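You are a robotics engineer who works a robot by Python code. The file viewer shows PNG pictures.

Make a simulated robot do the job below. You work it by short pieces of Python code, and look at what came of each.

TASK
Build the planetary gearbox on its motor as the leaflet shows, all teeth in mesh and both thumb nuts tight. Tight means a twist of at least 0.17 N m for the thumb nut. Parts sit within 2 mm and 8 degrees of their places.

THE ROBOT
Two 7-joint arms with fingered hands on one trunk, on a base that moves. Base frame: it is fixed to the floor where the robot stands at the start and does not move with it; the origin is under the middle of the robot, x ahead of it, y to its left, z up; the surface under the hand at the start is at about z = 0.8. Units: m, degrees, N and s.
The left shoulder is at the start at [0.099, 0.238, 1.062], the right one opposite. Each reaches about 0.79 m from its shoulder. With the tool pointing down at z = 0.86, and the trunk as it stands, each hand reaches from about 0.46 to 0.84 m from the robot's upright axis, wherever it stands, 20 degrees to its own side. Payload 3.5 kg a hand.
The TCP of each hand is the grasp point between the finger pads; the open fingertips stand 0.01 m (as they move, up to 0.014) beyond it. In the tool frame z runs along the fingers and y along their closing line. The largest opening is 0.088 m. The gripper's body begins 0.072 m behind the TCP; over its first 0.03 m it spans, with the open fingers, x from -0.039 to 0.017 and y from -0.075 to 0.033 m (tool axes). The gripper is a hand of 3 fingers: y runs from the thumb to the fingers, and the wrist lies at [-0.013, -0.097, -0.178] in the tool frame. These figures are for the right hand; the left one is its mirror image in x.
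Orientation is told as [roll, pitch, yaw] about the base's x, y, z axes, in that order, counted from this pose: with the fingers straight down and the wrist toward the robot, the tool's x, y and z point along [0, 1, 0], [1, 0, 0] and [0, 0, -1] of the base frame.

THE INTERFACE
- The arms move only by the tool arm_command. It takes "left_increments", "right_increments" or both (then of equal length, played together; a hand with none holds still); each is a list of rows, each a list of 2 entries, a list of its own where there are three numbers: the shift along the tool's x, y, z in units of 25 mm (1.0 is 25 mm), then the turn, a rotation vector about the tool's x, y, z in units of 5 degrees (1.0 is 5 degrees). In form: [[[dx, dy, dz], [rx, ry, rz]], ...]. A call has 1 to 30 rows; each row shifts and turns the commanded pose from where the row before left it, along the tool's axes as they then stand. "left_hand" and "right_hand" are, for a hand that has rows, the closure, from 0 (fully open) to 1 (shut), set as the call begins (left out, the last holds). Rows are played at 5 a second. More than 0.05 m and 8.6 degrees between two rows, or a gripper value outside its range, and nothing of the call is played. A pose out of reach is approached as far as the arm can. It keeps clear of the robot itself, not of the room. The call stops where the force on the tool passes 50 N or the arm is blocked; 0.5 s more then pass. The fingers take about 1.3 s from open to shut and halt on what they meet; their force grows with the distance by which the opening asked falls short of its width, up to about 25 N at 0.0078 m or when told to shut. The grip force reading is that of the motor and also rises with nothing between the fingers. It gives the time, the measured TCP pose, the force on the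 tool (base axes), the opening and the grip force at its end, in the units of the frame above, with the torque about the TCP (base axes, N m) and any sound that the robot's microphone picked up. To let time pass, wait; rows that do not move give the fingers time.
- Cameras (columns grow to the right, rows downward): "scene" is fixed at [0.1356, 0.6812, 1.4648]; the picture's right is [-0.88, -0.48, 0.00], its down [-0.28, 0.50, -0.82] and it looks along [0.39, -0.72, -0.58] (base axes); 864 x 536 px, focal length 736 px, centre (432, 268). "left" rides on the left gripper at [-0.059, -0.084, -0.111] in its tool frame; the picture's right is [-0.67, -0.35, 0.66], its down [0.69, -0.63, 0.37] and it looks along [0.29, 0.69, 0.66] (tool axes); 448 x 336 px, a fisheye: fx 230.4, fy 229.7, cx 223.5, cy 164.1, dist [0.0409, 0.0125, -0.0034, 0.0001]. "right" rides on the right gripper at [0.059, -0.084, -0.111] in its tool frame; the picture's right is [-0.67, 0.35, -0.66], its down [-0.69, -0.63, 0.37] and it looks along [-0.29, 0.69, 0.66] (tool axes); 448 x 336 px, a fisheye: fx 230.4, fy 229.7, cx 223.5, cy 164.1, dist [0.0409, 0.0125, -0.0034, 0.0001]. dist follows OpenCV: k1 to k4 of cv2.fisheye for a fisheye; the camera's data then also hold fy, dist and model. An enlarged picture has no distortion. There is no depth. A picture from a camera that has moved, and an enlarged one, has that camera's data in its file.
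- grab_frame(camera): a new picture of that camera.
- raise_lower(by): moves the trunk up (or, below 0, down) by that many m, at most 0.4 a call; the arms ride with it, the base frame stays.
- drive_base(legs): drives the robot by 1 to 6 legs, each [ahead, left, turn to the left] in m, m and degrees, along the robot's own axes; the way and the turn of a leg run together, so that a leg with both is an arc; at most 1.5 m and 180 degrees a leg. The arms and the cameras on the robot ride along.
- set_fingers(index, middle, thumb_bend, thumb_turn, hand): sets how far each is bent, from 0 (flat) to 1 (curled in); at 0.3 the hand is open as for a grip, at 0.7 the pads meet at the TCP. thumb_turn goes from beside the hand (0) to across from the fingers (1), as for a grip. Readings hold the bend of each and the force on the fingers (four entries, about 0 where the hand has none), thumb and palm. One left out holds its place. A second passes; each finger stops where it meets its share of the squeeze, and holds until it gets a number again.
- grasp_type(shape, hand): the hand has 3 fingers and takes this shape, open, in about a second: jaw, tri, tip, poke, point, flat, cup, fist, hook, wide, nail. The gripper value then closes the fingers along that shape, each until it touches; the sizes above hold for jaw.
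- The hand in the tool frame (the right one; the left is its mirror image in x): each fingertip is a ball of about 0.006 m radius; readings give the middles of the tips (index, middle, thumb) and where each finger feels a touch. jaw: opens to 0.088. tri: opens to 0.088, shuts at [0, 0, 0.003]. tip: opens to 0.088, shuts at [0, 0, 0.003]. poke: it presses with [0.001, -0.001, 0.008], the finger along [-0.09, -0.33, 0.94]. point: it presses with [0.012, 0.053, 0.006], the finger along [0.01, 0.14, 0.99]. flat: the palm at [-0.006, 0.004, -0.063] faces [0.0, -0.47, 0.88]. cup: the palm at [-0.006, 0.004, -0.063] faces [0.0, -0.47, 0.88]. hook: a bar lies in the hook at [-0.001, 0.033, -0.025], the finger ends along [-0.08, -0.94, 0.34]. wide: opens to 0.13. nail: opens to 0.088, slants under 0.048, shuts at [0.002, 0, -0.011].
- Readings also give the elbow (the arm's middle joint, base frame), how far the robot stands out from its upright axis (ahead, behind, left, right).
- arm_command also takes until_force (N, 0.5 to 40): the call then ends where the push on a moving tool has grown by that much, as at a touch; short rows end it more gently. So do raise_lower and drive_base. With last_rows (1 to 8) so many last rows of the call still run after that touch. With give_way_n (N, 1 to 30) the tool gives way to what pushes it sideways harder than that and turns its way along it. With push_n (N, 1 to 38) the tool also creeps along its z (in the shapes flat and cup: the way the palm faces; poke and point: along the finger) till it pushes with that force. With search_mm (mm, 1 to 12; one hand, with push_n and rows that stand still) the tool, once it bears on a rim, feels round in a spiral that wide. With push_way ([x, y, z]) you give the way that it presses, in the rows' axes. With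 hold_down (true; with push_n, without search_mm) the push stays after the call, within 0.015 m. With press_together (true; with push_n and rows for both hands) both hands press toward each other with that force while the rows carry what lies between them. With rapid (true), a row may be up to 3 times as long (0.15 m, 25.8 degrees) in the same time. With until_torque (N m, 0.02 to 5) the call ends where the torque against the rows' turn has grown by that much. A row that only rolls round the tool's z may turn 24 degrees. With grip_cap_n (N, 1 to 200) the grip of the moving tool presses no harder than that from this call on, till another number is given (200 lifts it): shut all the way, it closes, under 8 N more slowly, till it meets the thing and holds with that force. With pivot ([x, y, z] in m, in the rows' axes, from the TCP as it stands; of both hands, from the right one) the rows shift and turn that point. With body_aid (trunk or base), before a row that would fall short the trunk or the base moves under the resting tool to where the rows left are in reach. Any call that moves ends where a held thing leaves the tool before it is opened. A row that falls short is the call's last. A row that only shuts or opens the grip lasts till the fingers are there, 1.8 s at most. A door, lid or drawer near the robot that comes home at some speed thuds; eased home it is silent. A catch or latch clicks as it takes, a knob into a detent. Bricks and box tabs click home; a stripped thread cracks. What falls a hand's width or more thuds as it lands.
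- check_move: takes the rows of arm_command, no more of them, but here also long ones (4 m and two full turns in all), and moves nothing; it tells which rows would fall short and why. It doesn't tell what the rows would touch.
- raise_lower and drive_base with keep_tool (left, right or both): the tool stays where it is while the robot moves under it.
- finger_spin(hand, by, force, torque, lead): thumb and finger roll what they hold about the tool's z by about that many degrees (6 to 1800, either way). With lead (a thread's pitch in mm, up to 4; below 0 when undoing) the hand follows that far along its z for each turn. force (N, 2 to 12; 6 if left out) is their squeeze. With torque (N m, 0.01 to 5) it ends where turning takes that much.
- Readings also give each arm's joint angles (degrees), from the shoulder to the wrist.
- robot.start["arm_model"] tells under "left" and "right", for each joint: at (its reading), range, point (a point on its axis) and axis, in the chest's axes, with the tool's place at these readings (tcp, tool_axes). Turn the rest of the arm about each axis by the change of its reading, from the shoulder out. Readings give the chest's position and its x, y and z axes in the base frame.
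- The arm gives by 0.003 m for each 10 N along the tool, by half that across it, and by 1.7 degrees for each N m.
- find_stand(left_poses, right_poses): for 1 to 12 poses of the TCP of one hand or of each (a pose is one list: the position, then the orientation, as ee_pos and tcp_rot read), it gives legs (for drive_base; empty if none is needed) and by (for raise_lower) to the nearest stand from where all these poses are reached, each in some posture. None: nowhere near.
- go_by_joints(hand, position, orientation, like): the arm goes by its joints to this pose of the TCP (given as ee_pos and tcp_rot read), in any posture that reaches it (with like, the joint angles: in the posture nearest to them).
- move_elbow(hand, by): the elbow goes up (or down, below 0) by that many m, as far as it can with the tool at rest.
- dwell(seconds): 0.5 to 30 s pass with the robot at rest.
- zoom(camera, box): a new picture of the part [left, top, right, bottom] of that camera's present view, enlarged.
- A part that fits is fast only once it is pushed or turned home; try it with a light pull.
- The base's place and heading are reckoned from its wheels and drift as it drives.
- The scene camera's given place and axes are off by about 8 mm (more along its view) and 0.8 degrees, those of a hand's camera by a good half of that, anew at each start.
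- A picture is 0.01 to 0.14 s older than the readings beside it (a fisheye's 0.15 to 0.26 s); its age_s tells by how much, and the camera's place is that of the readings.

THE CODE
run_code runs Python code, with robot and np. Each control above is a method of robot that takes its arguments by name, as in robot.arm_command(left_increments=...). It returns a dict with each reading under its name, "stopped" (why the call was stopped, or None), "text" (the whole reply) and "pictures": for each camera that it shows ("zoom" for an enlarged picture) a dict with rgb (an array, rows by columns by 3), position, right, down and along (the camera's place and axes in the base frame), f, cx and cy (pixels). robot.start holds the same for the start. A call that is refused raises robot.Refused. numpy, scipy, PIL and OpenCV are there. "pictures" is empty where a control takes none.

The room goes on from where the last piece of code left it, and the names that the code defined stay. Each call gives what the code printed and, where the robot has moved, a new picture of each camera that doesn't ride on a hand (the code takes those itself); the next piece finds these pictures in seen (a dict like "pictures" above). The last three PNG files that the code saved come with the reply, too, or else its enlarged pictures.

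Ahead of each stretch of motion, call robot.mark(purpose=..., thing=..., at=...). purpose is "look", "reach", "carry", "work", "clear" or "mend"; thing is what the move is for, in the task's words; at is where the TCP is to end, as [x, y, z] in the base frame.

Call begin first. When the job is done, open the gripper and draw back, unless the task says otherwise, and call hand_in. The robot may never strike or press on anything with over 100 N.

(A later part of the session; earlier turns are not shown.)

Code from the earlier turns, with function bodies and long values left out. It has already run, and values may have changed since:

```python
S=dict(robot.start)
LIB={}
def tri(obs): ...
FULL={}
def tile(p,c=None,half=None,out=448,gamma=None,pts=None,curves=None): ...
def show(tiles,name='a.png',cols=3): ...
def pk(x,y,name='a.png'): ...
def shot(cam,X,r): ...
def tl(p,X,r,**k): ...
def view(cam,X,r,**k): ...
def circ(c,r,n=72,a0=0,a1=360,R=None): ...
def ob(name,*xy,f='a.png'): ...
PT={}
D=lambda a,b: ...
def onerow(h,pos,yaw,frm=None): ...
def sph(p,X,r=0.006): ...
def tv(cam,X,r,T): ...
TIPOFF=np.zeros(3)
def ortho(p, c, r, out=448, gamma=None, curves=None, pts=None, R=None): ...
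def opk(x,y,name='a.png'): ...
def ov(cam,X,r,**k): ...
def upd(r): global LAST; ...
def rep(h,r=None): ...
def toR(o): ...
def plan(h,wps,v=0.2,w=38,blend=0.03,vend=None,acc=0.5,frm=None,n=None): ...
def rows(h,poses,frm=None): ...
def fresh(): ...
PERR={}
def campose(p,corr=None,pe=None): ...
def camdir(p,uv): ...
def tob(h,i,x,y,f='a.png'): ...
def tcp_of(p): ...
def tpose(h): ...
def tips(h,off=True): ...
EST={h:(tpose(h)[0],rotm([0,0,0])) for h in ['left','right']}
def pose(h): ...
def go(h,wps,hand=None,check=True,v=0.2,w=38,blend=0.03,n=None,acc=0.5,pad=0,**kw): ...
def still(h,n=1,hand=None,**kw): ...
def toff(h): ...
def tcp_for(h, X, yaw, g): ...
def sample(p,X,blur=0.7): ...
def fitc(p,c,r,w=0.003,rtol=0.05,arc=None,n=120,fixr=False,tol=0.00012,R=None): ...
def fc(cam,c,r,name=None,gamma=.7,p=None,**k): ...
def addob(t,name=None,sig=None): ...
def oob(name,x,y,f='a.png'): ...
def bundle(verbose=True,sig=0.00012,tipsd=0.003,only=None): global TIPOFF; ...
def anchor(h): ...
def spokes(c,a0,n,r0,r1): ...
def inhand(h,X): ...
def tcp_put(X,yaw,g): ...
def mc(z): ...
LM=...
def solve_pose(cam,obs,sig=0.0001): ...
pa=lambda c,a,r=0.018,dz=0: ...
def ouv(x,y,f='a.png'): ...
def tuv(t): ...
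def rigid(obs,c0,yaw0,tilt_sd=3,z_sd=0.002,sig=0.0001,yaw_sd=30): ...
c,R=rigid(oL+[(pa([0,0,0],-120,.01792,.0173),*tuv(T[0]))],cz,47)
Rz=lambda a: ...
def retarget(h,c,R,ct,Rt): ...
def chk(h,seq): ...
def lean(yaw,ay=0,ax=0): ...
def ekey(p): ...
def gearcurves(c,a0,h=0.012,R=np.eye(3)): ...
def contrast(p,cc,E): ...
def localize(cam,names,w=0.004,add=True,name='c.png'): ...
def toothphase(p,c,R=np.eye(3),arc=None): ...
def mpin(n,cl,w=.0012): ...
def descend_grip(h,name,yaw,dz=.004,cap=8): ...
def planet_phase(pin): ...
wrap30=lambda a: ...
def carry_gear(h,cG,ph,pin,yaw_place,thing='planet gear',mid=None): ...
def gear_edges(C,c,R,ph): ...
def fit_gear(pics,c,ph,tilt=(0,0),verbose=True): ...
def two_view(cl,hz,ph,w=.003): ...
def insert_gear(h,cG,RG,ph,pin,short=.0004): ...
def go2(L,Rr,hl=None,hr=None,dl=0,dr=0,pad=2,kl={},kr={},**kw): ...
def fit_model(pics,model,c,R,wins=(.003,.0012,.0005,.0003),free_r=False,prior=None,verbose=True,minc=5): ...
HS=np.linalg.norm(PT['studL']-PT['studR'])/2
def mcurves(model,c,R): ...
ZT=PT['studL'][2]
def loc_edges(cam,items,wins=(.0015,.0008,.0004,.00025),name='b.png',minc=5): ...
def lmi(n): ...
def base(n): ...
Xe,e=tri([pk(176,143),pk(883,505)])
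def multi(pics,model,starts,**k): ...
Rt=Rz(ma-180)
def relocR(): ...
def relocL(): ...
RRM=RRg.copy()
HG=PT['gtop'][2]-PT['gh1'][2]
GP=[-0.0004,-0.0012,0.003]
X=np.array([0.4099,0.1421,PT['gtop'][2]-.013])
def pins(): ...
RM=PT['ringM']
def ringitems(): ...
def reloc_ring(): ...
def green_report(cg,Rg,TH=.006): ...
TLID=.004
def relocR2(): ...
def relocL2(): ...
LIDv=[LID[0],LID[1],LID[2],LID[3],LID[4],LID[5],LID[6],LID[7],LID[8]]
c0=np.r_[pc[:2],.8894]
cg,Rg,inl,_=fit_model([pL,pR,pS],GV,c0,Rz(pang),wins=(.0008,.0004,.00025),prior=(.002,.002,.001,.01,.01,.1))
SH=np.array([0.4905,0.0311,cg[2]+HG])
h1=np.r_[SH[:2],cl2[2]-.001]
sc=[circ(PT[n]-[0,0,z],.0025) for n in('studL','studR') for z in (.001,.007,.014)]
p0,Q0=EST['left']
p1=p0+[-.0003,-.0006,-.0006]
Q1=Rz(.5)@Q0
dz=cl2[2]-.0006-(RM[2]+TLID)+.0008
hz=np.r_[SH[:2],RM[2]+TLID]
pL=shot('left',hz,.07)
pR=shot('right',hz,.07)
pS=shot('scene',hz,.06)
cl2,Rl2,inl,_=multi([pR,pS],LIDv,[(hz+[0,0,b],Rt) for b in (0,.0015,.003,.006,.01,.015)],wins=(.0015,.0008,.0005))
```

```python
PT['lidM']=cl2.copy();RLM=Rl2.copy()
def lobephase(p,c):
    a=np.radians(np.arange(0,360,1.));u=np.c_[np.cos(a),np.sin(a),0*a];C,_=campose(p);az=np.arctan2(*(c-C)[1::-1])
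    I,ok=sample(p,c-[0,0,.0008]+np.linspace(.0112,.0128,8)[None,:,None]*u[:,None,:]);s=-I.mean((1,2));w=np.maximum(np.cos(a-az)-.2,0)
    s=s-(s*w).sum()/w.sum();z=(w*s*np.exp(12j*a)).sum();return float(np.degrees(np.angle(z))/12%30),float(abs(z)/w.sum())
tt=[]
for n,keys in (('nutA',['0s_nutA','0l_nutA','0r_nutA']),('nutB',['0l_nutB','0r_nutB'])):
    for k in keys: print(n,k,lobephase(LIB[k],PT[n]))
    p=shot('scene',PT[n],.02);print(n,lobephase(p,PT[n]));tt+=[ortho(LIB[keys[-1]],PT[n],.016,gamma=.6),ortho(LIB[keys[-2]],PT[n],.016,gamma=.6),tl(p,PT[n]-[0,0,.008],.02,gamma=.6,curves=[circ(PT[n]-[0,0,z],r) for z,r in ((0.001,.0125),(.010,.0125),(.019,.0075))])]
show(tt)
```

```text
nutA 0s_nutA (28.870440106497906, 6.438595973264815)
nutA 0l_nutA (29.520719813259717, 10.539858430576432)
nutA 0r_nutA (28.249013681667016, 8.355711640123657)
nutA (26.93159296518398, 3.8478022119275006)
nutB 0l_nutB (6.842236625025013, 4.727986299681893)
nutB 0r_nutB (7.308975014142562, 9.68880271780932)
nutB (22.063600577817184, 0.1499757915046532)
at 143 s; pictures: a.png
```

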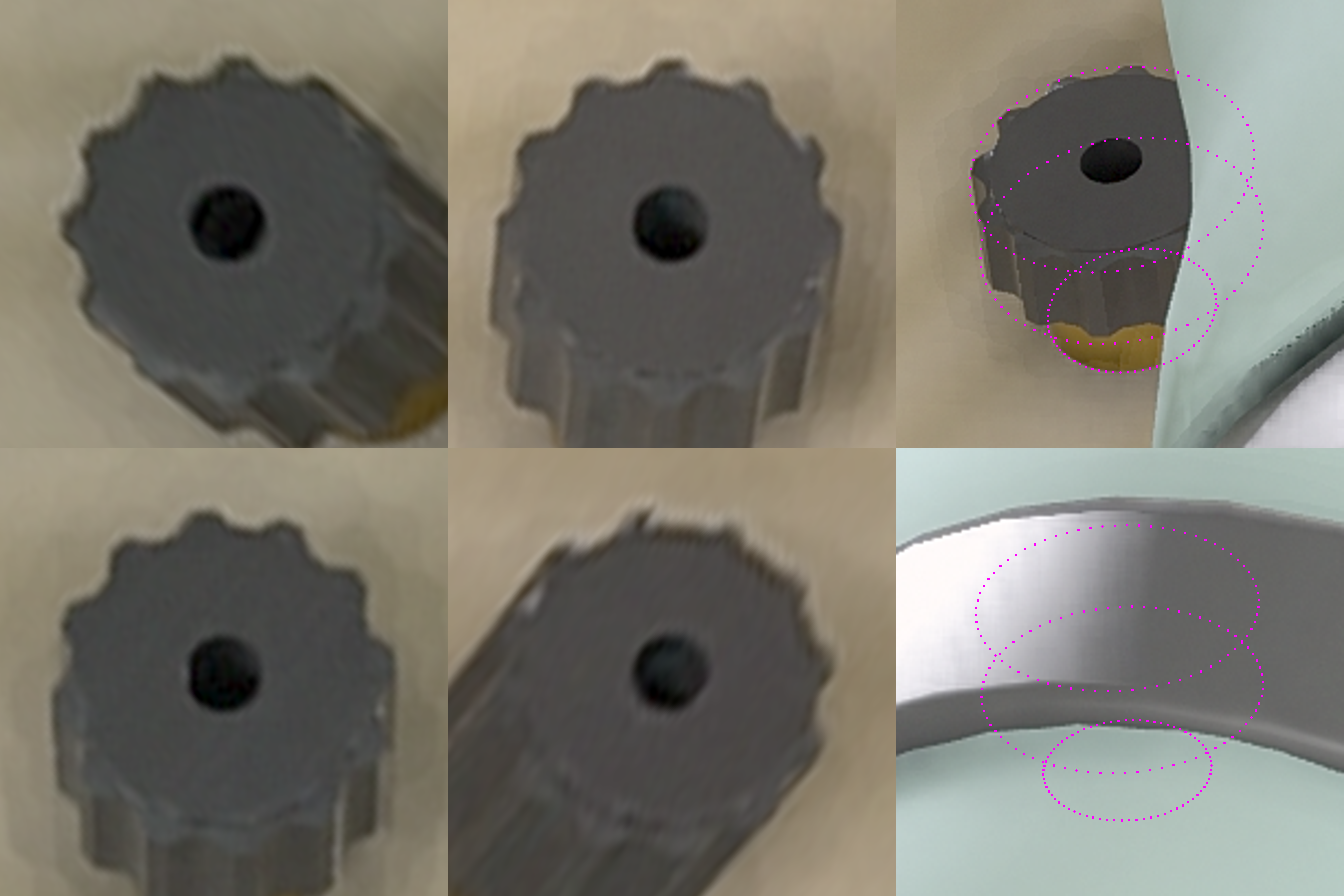

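```python
p0,Q0=EST['left']
robot.mark(purpose='clear',thing='lid',at=[float(x) for x in p0+[0,0,.06]])
still('left',1,hand=0.54)
YW=-16;tg=tcp_for('left',PT['nutA']-[0,0,.005],YW,GP)
robot.mark(purpose='reach',thing='thumb nut',at=[float(x) for x in tg])
go('left',[(p0+[0,0,.065],-72),(tg+[-.005,-.01,.12],YW-6),(tg+[0,0,.025],YW)],v=0.2,blend=.035,hand=0.5)
upd(robot.grasp_type(shape='tip',hand='left'));rep('left')
fresh();localize('left',['nutA','teal2','studL','studR','nutB','teal'],name='b.png',add=False)
print(tpose('left')[0],EST['left'][0])
show([tv('left',PT['nutA'],.05,tips('left')),view('scene',hz,.055),view('right',hz,.055)])
```

```text
t=144.5 stop=None pos=[0.4888, 0.0325, 0.909] rot=[0.8, -1.1, -77.2] F=[-0.5, -0.5, 0.0] M=[-0.02, -0.05, -0.03] w=0.04 grip=0.0 ff=[0.0, 0.0, 0.0, 0.0, 0.0, 0.0]
   tips=[[-0.0057, 0.0263, 0.003], [0.0094, 0.0257, 0.0032], [0.0004, -0.0268, 0.0018]] q=[82.1, 53.3, -53.6, 110.7, 109.2, -74.6, 15.8]
13 rows t=147.6 stop=None pos=[0.579, 0.2164, 0.8554] rot=[0.1, -0.3, -16.1] F=[-0.2, -0.5, 0.1] M=[0.0, -0.01, -0.01] w=0.0431 grip=0.1 ff=[0.0, 0.0, 0.0, 0.0, 0.0, 0.1]
   tips=[[-0.0044, 0.0279, 0.0032], [0.0093, 0.0272, 0.003], [-0.0002, -0.0277, 0.0024]] q=[74.2, 72.5, -59.6, 110.6, 79.2, -69.4, 65.3]
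t=148.5 stop=None pos=[0.579, 0.2162, 0.8555] rot=[0.2, -0.3, -16.1] F=[1.0, -0.2, 0.1] M=[-0.01, 0.01, -0.01] w=0.083 grip=0.1 ff=[0.0, 0.1, 0.1, 0.0, 0.0, 0.0]
   tips=[[-0.0003, 0.049, 0.0021], [0.0076, -0.0019, -0.0362], [-0.0007, -0.0504, 0.0013]] q=[74.2, 72.5, -59.6, 110.6, 79.3, -69.4, 65.3]
left pose err [-0.24  0.16  0.09] [-0.01  0.    0.01] sd [0.22 0.1  0.3 ] res {'nutA': 0.01, 'teal2': 0.01}
left pose err [-0.24  0.16  0.09] [-0.01  0.    0.01] sd [0.22 0.1  0.3 ] res {'nutA': 0.01, 'teal2': 0.01}
[0.5789 0.2161 0.8549] [0.5793 0.215  0.8542]
at 148 s; pictures: scene, b.png, a.png
```

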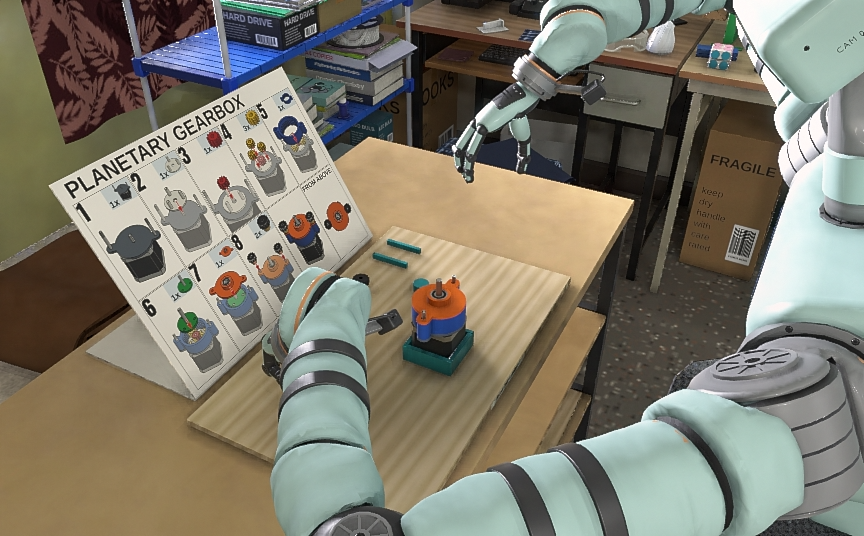

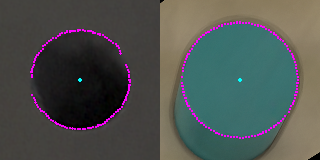

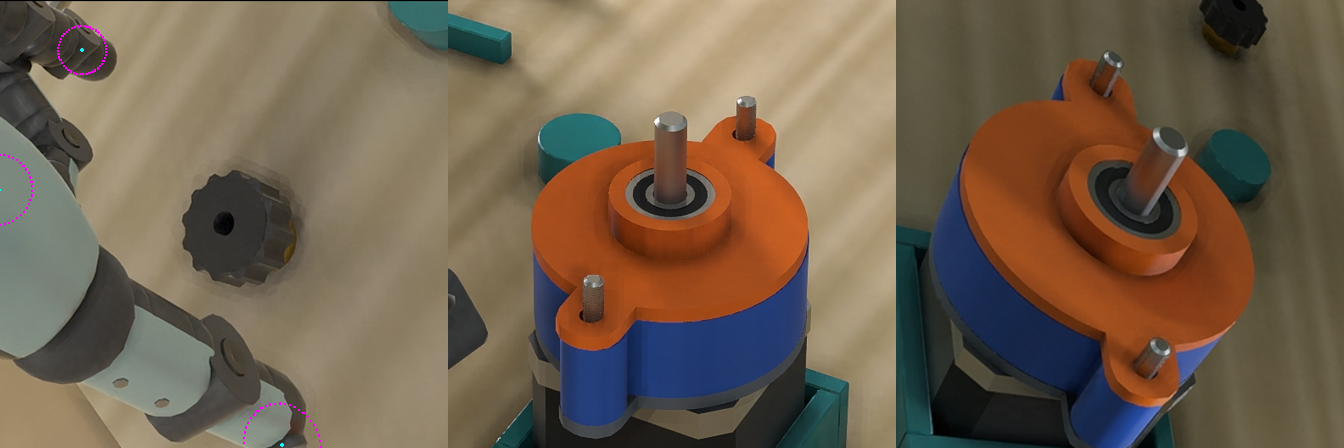

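```python
rep('left'); rep('right')
print(EST)
print(PT['nutA'],PT['nutB'])
```

```text
t=148.5 stop=None pos=[0.579, 0.2162, 0.8555] rot=[0.2, -0.3, -16.1] F=[1.0, -0.2, 0.1] M=[-0.01, 0.01, -0.01] w=0.083 grip=0.1 ff=[0.0, 0.1, 0.1, 0.0, 0.0, 0.0]
   tips=[[-0.0003, 0.049, 0.0021], [0.0076, -0.0019, -0.0362], [-0.0007, -0.0504, 0.0013]] q=[74.2, 72.5, -59.6, 110.6, 79.3, -69.4, 65.3]
t=148.5 stop=None pos=[0.4981, -0.1359, 1.0002] rot=[-0.1, 0.1, 44.9] F=[-0.3, 0.5, 0.2] M=[0.02, 0.0, 0.01] w=0.0625 grip=0.0 ff=[0.0, 0.0, 0.1, 0.1, 0.1, 0.1]
   tips=[[0.005, 0.0367, 0.0036], [-0.0094, 0.0368, 0.002], [0.0003, -0.0364, 0.0026]] q=[126.2, 80.6, -96.9, 120.0, -94.6, 54.8, -172.3]
{'left': (array([0.5793, 0.215 , 0.8542]), array([[ 0.2756,  0.9613,  0.    ],
       [ 0.9613, -0.2756,  0.    ],
       [ 0.    ,  0.    , -1.    ]])), 'right': (array([ 0.5 , -0.14,  1.  ]), array([[-0.7071,  0.7071, -0.    ],
       [ 0.7071,  0.7071,  0.    ],
       [ 0.    , -0.    , -1.    ]]))}
[0.5774 0.2135 0.8286] [ 0.6566 -0.0352  0.8286]
at 148 s; pictures: none, as the robot has not moved
```

```python
fresh()
from PIL import Image
Image.fromarray(FULL['left']['rgb']).resize((896,672)).save('l.png')
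Image.fromarray(FULL['scene']['rgb']).save('s.png')
Image.fromarray(FULL['right']['rgb']).resize((896,672)).save('r.png')
print(tpose('left'), tips('left'), TIPOFF, toff('left'), toff('right'))
```

```text
(array([0.5789, 0.2161, 0.8549]), array([[ 0.2808,  0.9598,  0.0061],
       [ 0.9598, -0.2808,  0.0034],
       [ 0.0049,  0.0049, -1.    ]])) [[0.6253 0.2006 0.8505]
 [0.5784 0.2223 0.8885]
 [0.5298 0.2281 0.8508]] [ 0.0016 -0.0002  0.0026] [-0.0016 -0.0002  0.0026] [ 0.0016 -0.0002  0.0026]
at 148 s; pictures: l.png, s.png, r.png
```

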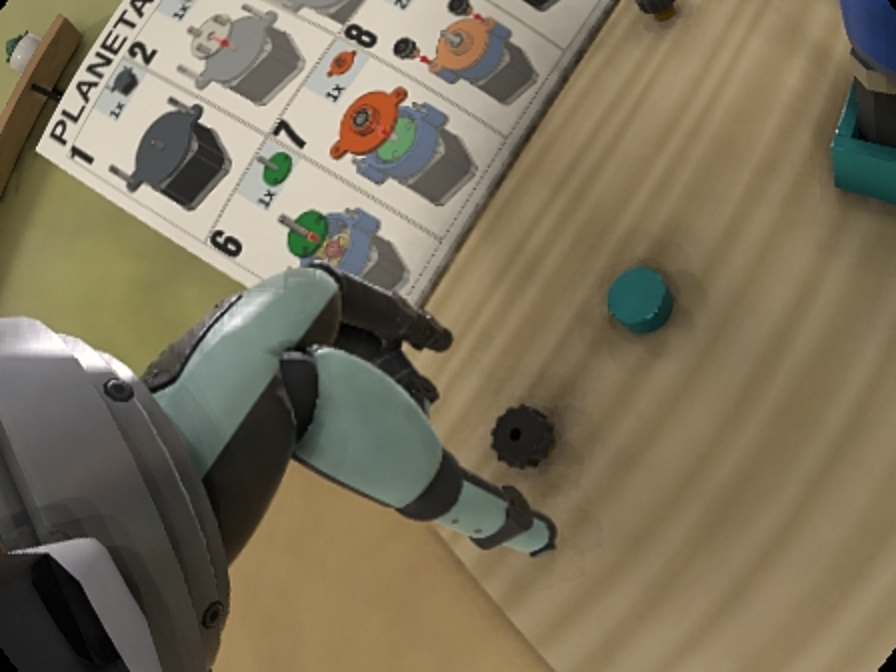

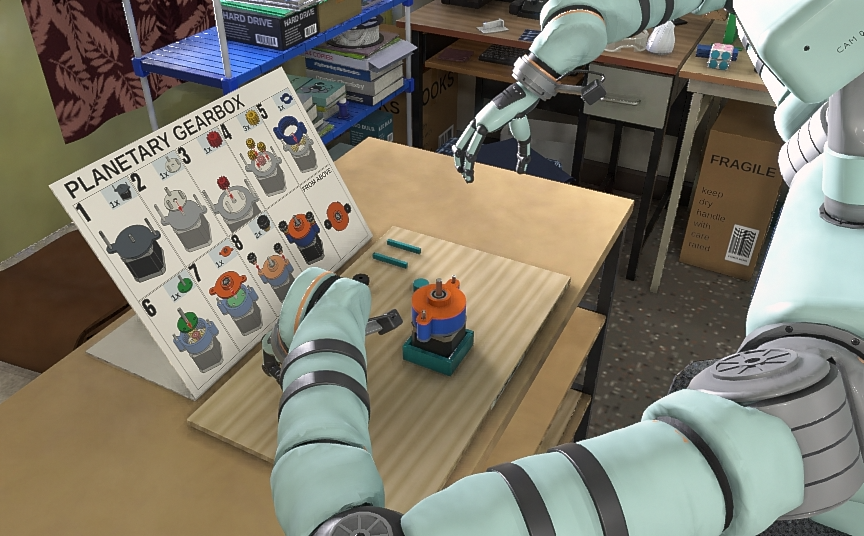

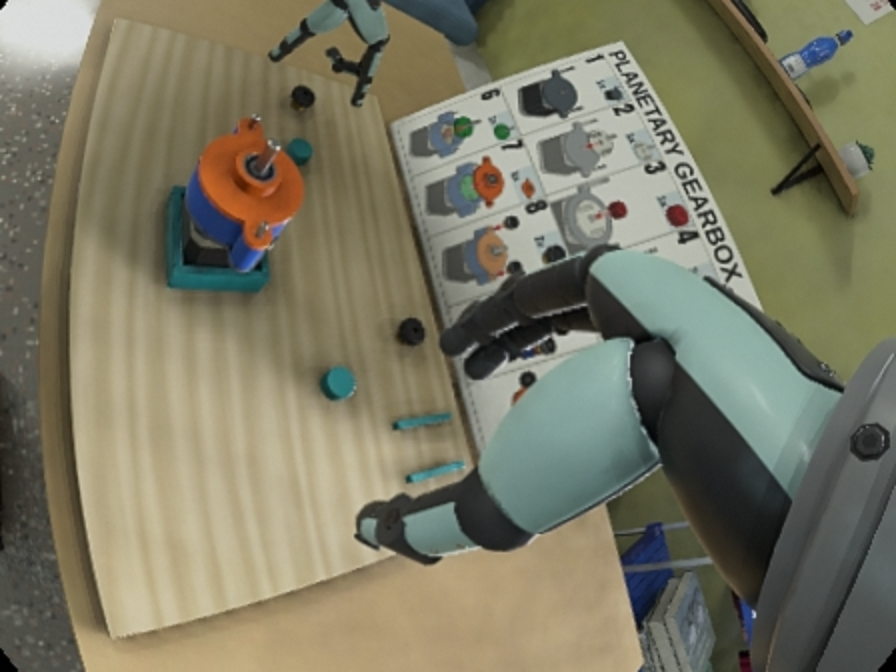

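```python
h='left';anchor(h)
tg=tcp_for(h,PT['nutA']-[0,0,.005],YW,GP);p0=EST[h][0];print(tg,p0,YW)
robot.mark(purpose='reach',thing='thumb nut',at=[float(x) for x in tg])
go(h,[(np.r_[tg[:2],(p0[2]*2+tg[2])/3],YW),(tg,YW)],v=.04,blend=.004,hand=0.58,pad=2)
fresh()
localize('left',['teal','teal2','nutA','nutB'],add=False)
T=tips('left');print(T, (T[0]+T[2])/2-PT['nutA'])
show([tv('left',PT['nutA'],.03,T[[0,2]]),tv('right',PT['nutA'],.035,T[[0,2]])],'a.png',cols=2)
```

```text
[0.5793 0.215  0.8292] [0.5789 0.2161 0.8549] -16
6 rows t=150.2 stop=None pos=[0.5798, 0.215, 0.8299] rot=[0.2, -0.3, -16.1] F=[0.2, 0.0, 0.7] M=[-0.03, 0.01, -0.01] w=0.0368 grip=0.1 ff=[0.0, 0.0, 0.0, 0.0, 0.0, 0.1]
   tips=[[0.0003, 0.0225, 0.0037], [0.0079, -0.004, -0.0378], [-0.0004, -0.0257, 0.0036]] q=[71.4, 70.9, -60.3, 109.9, 74.9, -67.2, 65.6]
left pose err [-0.29 -0.42  0.61] [-0.02 -0.    0.02] sd [0.21 0.08 0.26] res {'teal2': 0.02, 'nutA': 0.02}
left pose err [-0.29 -0.42  0.61] [-0.02 -0.    0.02] sd [0.21 0.08 0.26] res {'teal2': 0.02, 'nutA': 0.02}
[[0.5994 0.2076 0.8234]
 [0.5758 0.2221 0.8648]
 [0.5529 0.2204 0.8233]] [-0.0013  0.0004 -0.0052]
at 150 s; pictures: scene, c.png, a.png
```

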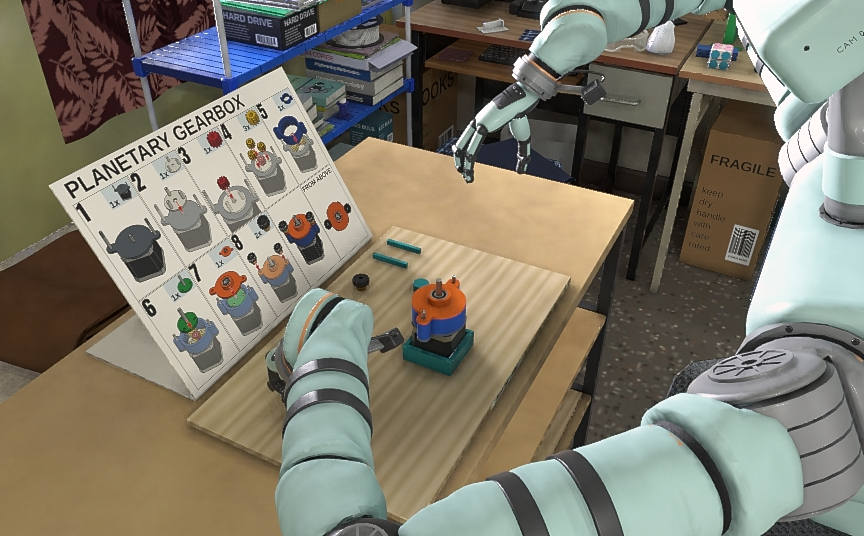

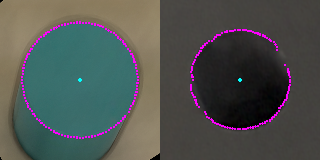

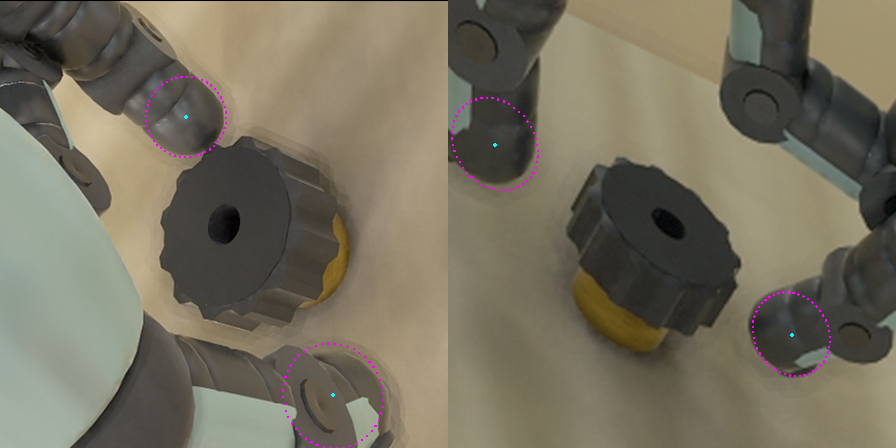

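```python
still(h,1,hand=1.0,grip_cap_n=8);print(LAST['text'][:1500])
fresh()
T=tips('left');print(T, (T[0]+T[2])/2-PT['nutA'])
a=fc('left',PT['nutA'],.00265,'hole',w=.0015)
b=fc('right',PT['nutA'],.00265,'hole',w=.0015)
show([tv('left',PT['nutA'],.03,T[[0,2]]),tv('right',PT['nutA'],.035,T[[0,2]]),a,b],'a.png',cols=2)
```

```text
t=151.7 stop=None pos=[0.5798, 0.215, 0.8299] rot=[0.2, -0.3, -16.1] F=[-0.8, -0.7, -0.4] M=[0.0, 0.0, -0.01] w=0.0207 grip=8.6 ff=[7.3, 0.0, 0.0, 0.1, 7.3, 0.0]
   tips=[[0.0002, 0.015, 0.0037], [0.0072, -0.0029, -0.0445], [0.0002, -0.0169, 0.0021]] q=[71.4, 70.9, -60.3, 109.9, 74.9, -67.2, 65.6]
time_s: 151.7
left_ee_pos: [0.5798, 0.215, 0.8299]
left_tcp_rot: [0.2, -0.3, -16.1]
left_ft_force: [-0.8, -0.7, -0.4]
left_mean force: [-0.03, 0.13, 0.04]
left_moment: [0.0, 0.0, -0.01]
left_width: 0.0207
left_finger_force: 8.6
left_shape: tip
left_bend: [0.61, 0.96, 0.6, 1.0]
left_finger forces: [7.3, 0.0, 0.0, 0.1, 7.3, 0.0]
left_fingertips: [[0.0002, 0.015, 0.0037], [0.0072, -0.0029, -0.0445], [0.0002, -0.0169, 0.0021]]
left_touch: [[0.0, 0.0125, 0.0039], -, [0.0004, -0.0131, 0.0017]]
left_joint angles: [71.4, 70.9, -60.3, 109.9, 74.9, -67.2, 65.6]
left_elbow: [0.2959, 0.4676, 1.0368]
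right_ee_pos: [0.4981, -0.1359, 1.0002]
right_tcp_rot: [-0.1, 0.1, 44.9]
right_ft_force: [-0.7, 0.0, 0.9]
right_mean force: [-0.15, 0.07, -0.13]
right_moment: [-0.03, 0.02, 0.01]
right_width: 0.0625
right_finger_force: 0.0
right_shape: jaw
right_bend: [0.42, 0.42, 0.42, 0.99]
right_finger forces: [0.1, 0.1, 0.1, 0.1, 0.1, 0.0]
right_fingertips: [[0.005, 0.0367, 0.0036], [-0.0094, 0.0368, 0.002], [0.0003, -0.0364, 0.0026]]
right_joint angles: [126.2, 80.6, -96.9, 120.0, -94.6, 54.8, -172.3]
right_elbow: [0.2765, -0.4487, 1.2098]
left joints allow a turn about the tool's z of: [130.0, -80.0]
trunk travel left (down, up): [-0.149, 0.305]
robot x, y, heading: [0.001, 0.0, -0.1]
stands out: [0.617, 0.234, 0.534, 0.52]
chest position: [0.0474, 0.0002, 1.0663]
chest axes: [[0.9689, 0.0, -0.2474], [0.0, 1.0, -0.0002], [0.2474, 0.0002, 0.9689]]
[[0.5922 0.2096 0.8235]
 [0.5767 0.2211 0.8717]
 [0.5615 0.2185 0.825 ]] [-0.0006  0.0005 -0.0044]
left hole c [0.5777 0.2134 0.8286] d [ 0.23 -0.18] r 2.728 n 105
right hole c [0.5772 0.2138 0.8286] d [-0.27  0.24] r 2.649 n 118
at 152 s; pictures: scene, a.png
```

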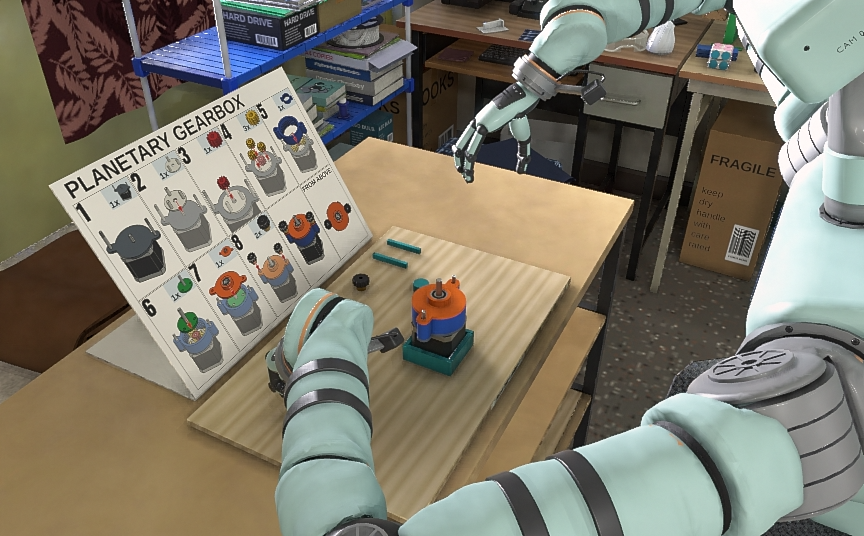

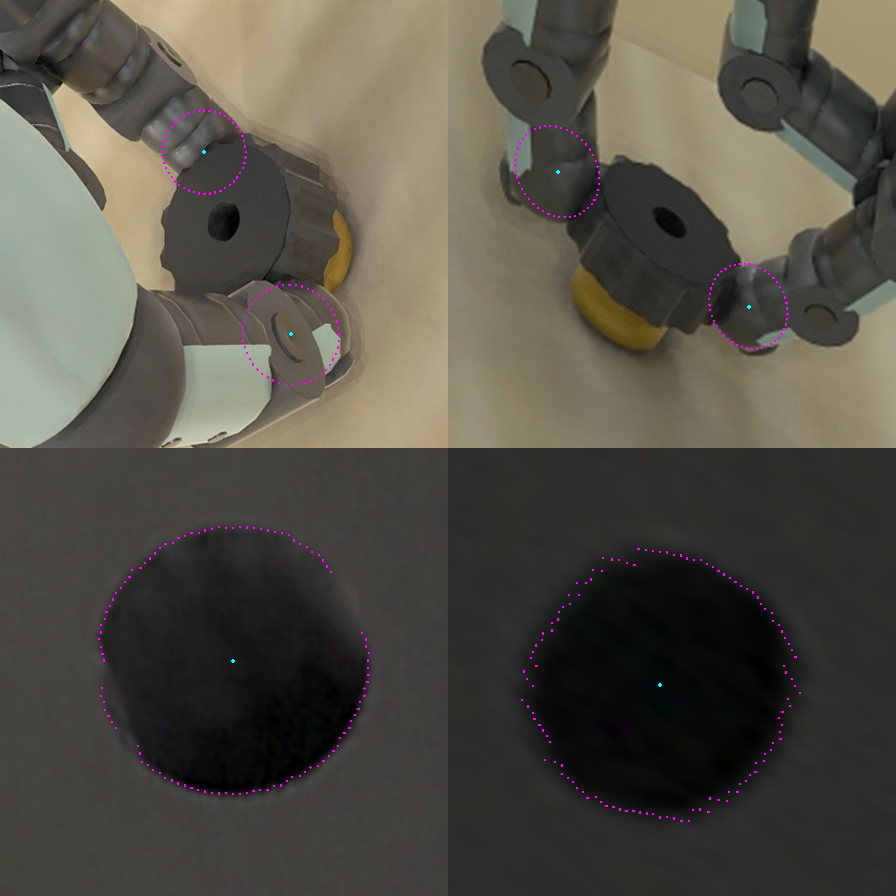

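```python
anchor(h)
cN=PT['nutA'].copy();gN=inhand(h,cN);print(gN,PT['studL'],PT['studR'])
p0=EST[h][0];Y2=2
hov=PT['studL']+[0,0,.019+.005]
pt=hov-toR(Y2)@gN
robot.mark(purpose='carry',thing='thumb nut',at=[float(x) for x in pt])
go(h,[(p0+[0,0,.06],YW),(pt+[0.022,0.04,.022],Y2-3),(pt+[0,0,.012],Y2),(pt,Y2)],v=.16,blend=.03,pad=2)
fresh()
Image.fromarray(FULL['left']['rgb']).resize((896,672)).save('l.png')
show([view('left',hov-[0,0,.015],.04,gamma=.7),view('right',hov-[0,0,.015],.04,gamma=.7),view('scene',hov-[0,0,.015],.05,gamma=.7)],'a.png',cols=3)
```

```text
[-0.0016 -0.0004  0.0011] [0.4896 0.0716 0.9076] [ 0.4923 -0.0102  0.9075]
12 rows t=154.8 stop=None pos=[0.4904, 0.0742, 0.9312] rot=[-0.2, 0.1, 1.9] F=[1.1, -0.6, -0.3] M=[0.0, 0.0, 0.01] w=0.0197 grip=7.9 ff=[7.5, 0.0, 0.0, 0.0, 7.5, 0.1]
   tips=[[0.0002, 0.015, 0.0037], [0.0075, -0.002, -0.0488], [0.0002, -0.0169, 0.0021]] q=[102.3, 55.1, -72.3, 125.5, 97.2, -110.4, 130.9]
at 155 s; pictures: scene, l.png, a.png
```

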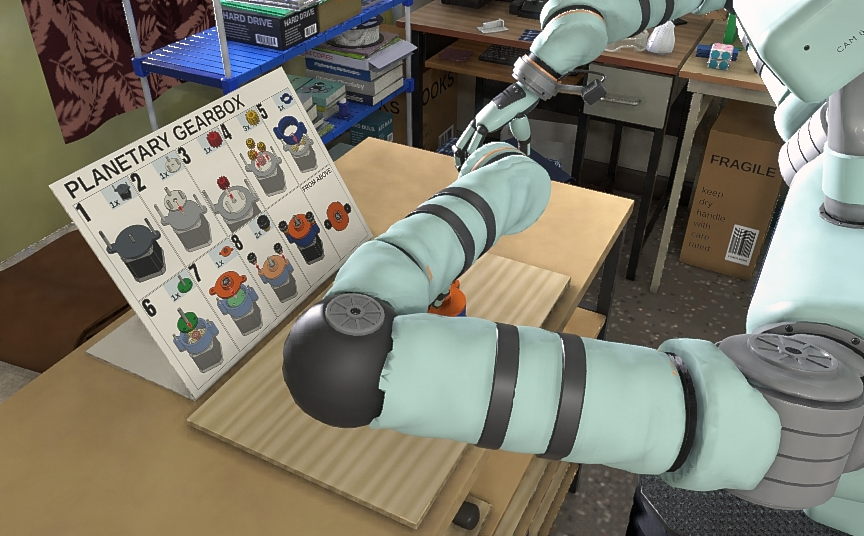

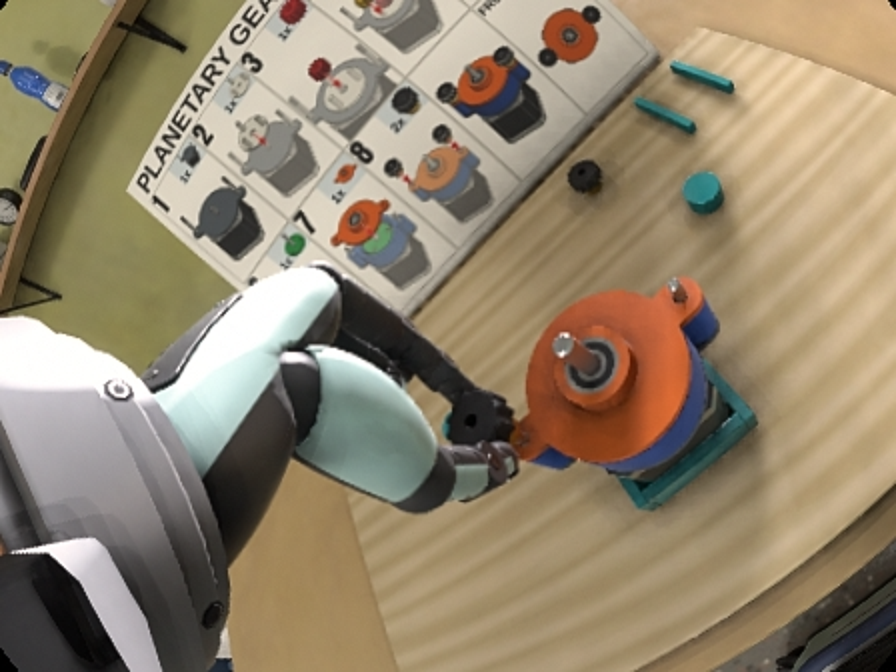

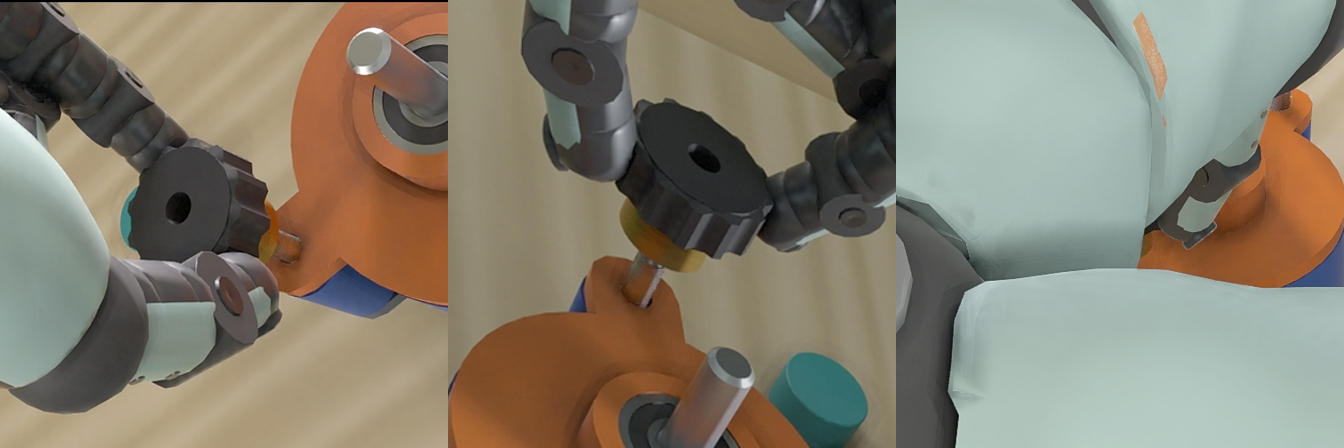

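```python
print(LM)
LMc=PT['lidM']
def lid_items():
    b=LMc+[0,0,.00918]
    return [(LMc,.05,[(LMc,.03384,None),(b,.01489,None),(b,.01082,None),(b,.00909,None)])]
PERR_R0=PERR.get(ekey(FULL['right'])).copy();print(PERR_R0)
localize('left',['teal','nutB','studR'],add=False)
loc_edges('left',lid_items()+[lmi('teal'),lmi('nutB')],name='b.png')
loc_edges('right',lid_items()+[lmi('teal'),lmi('teal2'),lmi('nutB')],name='c.png')
anchor('left');p,R=EST['left'];c0=p+R@gN;print('from left pose',c0)
a=fc('left',c0,.00265,'hole',w=.002)
b=fc('right',c0,.00265,'hole',w=.002)
X,e=tri([tuv(a),tuv(b)]);print(X,e,X-hov)
show([a,b],'a.png',cols=2)
```

```text
{'nutA': 0.00265, 'nutB': 0.00265, 'studL': 0.00145, 'studR': 0.00145, 'ringN': 0.0037, 'ringF': 0.0037, 'qC': 0.00198, 'sunM': 0.00707, 'qA': 0.00198, 'qB': 0.00198, 'gtop': 0.003, 'gh1': 0.0033, 'gh2': 0.0033, 'lidF': 0.0028, 'lidN': 0.0028, 'teal': np.float64(0.011748559695321787), 'gA': 0.00707, 'gB': 0.00707, 'gC': 0.00707, 'teal2': np.float64(0.011892923275069786)}
Traceback (most recent call last):
  File "code95", line 6, in <module>
    PERR_R0=PERR.get(ekey(FULL['right'])).copy();print(PERR_R0)
            ^^^^^^^^^^^^^^^^^^^^^^^^^^^^^^^^^^
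AttributeError: 'NoneType' object has no attribute 'copy'
at 155 s; pictures: none, as the robot has not moved
```

```python
localize('left',['teal','nutB','studR'],add=False)
localize('right',['teal','teal2','nutB','studR'],add=False)
loc_edges('left',lid_items()+[lmi('teal'),lmi('nutB')],name='b.png')
loc_edges('right',lid_items()+[lmi('teal'),lmi('teal2'),lmi('nutB')],name='c.png')
anchor('left');p,R=EST['left'];c0=p+R@gN;print('from left pose',c0)
a=fc('left',c0,.00265,'hole',w=.002)
b=fc('right',c0,.00265,'hole',w=.002)
X,e=tri([tuv(a),tuv(b)]);print(X,e,X-hov)
show([a,b],'a.png',cols=2)
```

```text
left pose err [0.52 0.75 1.01] [ 0.06 -0.02  0.03] sd [0.3  0.13 0.54] res {'teal': 0.04, 'nutB': 0.04, 'studR': 0.02}
left pose err [0.6  0.75 0.59] [-0.06 -0.04  0.09] sd [0.3  0.13 0.53] res {'teal': 0.05, 'nutB': 0.03, 'studR': 0.02}
right pose err [ 0.45 -1.29 -0.56] [0.17 0.12 0.21] sd [0.19 0.17 0.25] res {'teal': 0.07, 'teal2': 0.07, 'nutB': 0.07, 'studR': 0.07}
right pose err [ 0.33 -1.3  -0.66] [0.2  0.12 0.18] sd [0.23 0.18 0.26] res {'teal': 0.15, 'teal2': 0.07, 'nutB': 0.1, 'studR': 0.13}
left pose err [ 0.78  0.78 -0.11] [-0.15 -0.1   0.12] inl ['104/104', '89/91', '69/69', '51/51', '78/78', '30/30']
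right pose err [ 0.07 -1.14 -1.1 ] [0.2  0.01 0.16] inl ['105/105', '89/89', '65/65', '53/54', '78/78', '79/79', '30/30']
from left pose [0.4895 0.072  0.9299]
left hole c [0.49   0.0722 0.9299] d [0.48 0.16] r 2.722 n 110
right hole c [0.4899 0.073  0.9299] d [0.41 0.99] r 2.717 n 100
[0.4894 0.0716 0.9309] [5.338311694570621e-05, 5.3383116945454284e-05] [-0.0002  0.0001 -0.0006]
at 155 s; pictures: b.png, c.png, a.png
```

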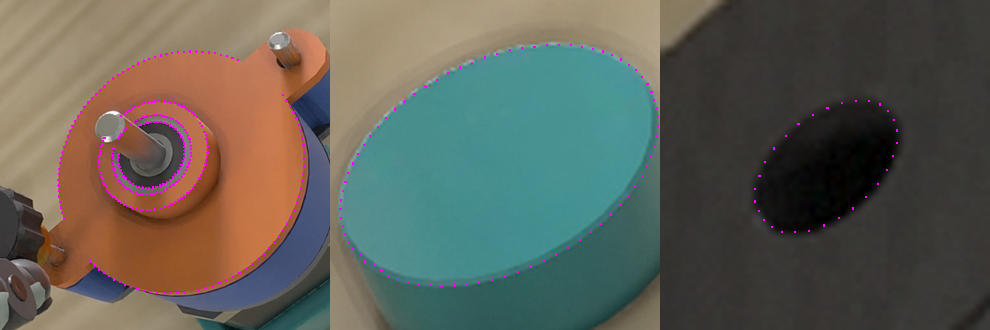

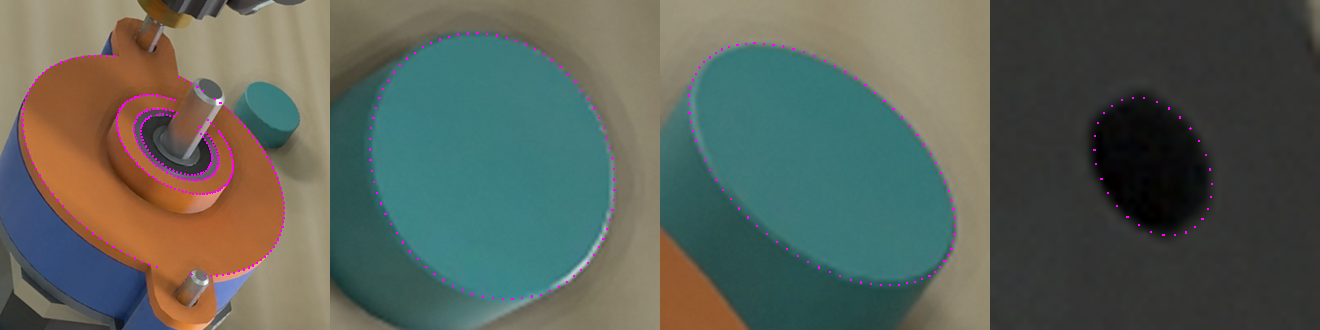

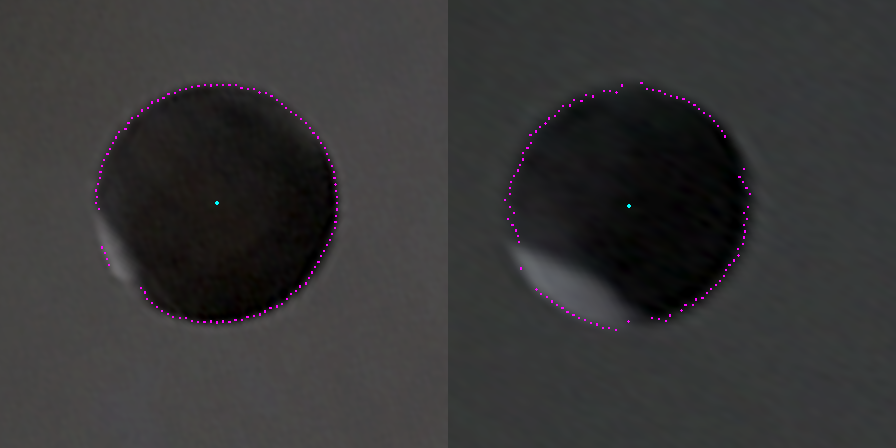

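```python
cN=X.copy()
cv_=[circ(cN,.0105,60),circ(cN-[0,0,.019],.0075,60),circ(cN-[0,0,.010],.0122,60),circ(PT['studL']-[0,0,.0113],.0025,30),circ(PT['studL']-[0,0,.001],.0025,30)]
show([view(c,cN-[0,0,.016],.022,gamma=.6,curves=cv_,out=640) for c in('left','right')],'a.png',cols=2)
```

```text
at 155 s; pictures: a.png
```

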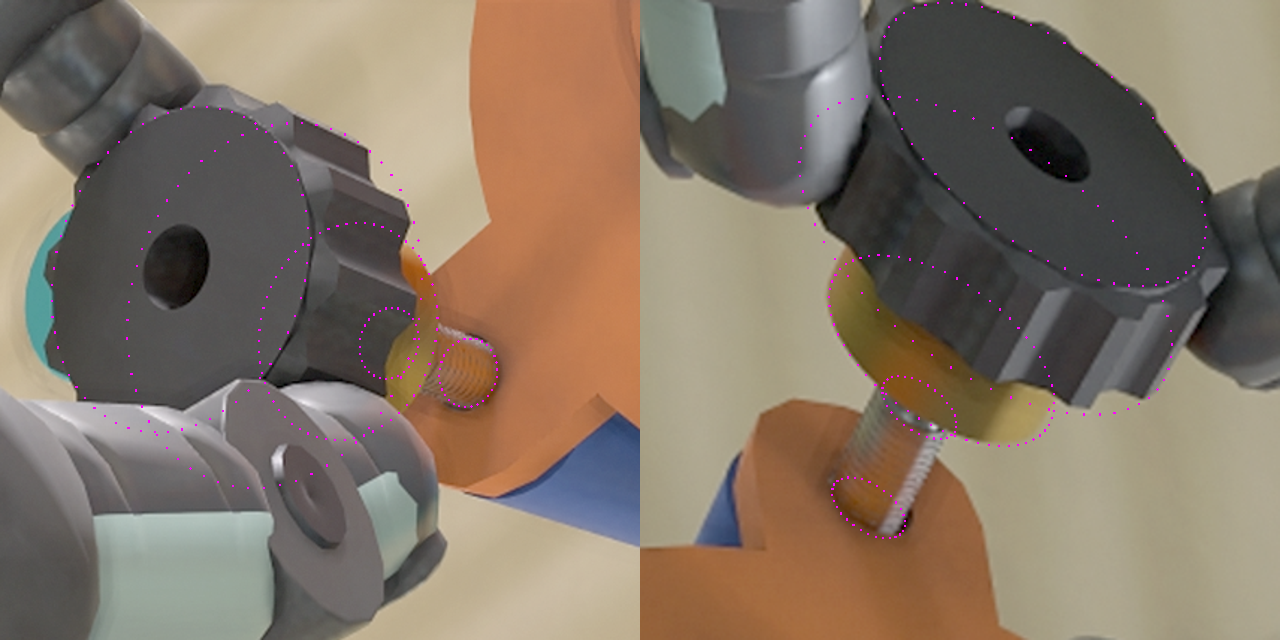

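```python
anchor(h);p,R=EST[h];d=np.r_[(PT['studL']-cN)[:2],0]
pe=p+d+[0,0,-.008]
robot.mark(purpose='carry',thing='thumb nut',at=[float(x) for x in p+d+[0,0,-.0055]])
r=go(h,[(p+d+[0,0,-.002],R),(pe,R)],v=.007,blend=.001,until_force=2.5)
print(r['text'][:300])
fresh()
loc_edges('left',lid_items()+[lmi('teal'),lmi('nutB')],name='b.png')
loc_edges('right',lid_items()+[lmi('teal'),lmi('teal2'),lmi('nutB')],name='c.png')
def nutpos(c0,cams_=('left','right'),w=.0025):
    tt=[fc(c,c0,.00265,'hole',w=w) for c in cams_]
    X,e=tri([tuv(t) for t in tt]);print('nut top',np.round(X,5),np.round(e,5));return X
p2,R2=tpose(h);cN2=nutpos(cN+(p2-p))
cv_=[circ(cN2,.0105,60),circ(cN2-[0,0,.019],.0075,60)]
show([view(c,cN2-[0,0,.012],.024,gamma=.6,curves=cv_,out=640) for c in('left','right')],'a.png',cols=2)
```

```text
6 rows t=156.5 stop=None pos=[0.4887, 0.0739, 0.9235] rot=[-0.2, 0.1, 1.9] F=[-0.2, -0.2, 0.5] M=[-0.05, 0.01, 0.01] w=0.0197 grip=7.8 ff=[7.4, 0.1, 0.0, 0.0, 7.5, 0.0]
   tips=[[0.0002, 0.015, 0.0037], [0.0075, -0.002, -0.0488], [0.0002, -0.0169, 0.0021]] q=[101.2, 54.9, -72.8, 125.6, 95.6, -110.0, 130.9]
time_s: 156.5
left_ee_pos: [0.4887, 0.0739, 0.9235]
left_tcp_rot: [-0.2, 0.1, 1.9]
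left_ft_force: [-0.2, -0.2, 0.5]
left_moment: [-0.05, 0.01, 0.01]
left_width: 0.0197
left_finger_force: 7.8
left_shape: tip
left_bend: [0.61, 1.0, 0.61, 1.0]
left_finger forces: [7.4, 0.1, 0.0, 0.0, 7.5, 0.0]
left_fin
left pose err [-0.01 -0.57 -0.73] [-0.21 -0.08  0.18] inl ['108/108', '94/94', '67/67', '51/51', '77/78', '30/30']
right pose err [ 0.03 -1.09 -1.2 ] [0.21 0.   0.18] inl ['106/106', '91/91', '65/65', '53/54', '78/78', '79/79', '30/30']
left hole c [0.4898 0.0722 0.9235] d [-0.08  0.13] r 2.648 n 110
right hole c [0.49   0.0721 0.9235] d [0.09 0.01] r 2.56 n 92
nut top [0.4901 0.0724 0.9232] [0.0001 0.0001]
at 157 s; pictures: scene, b.png, c.png, a.png
```

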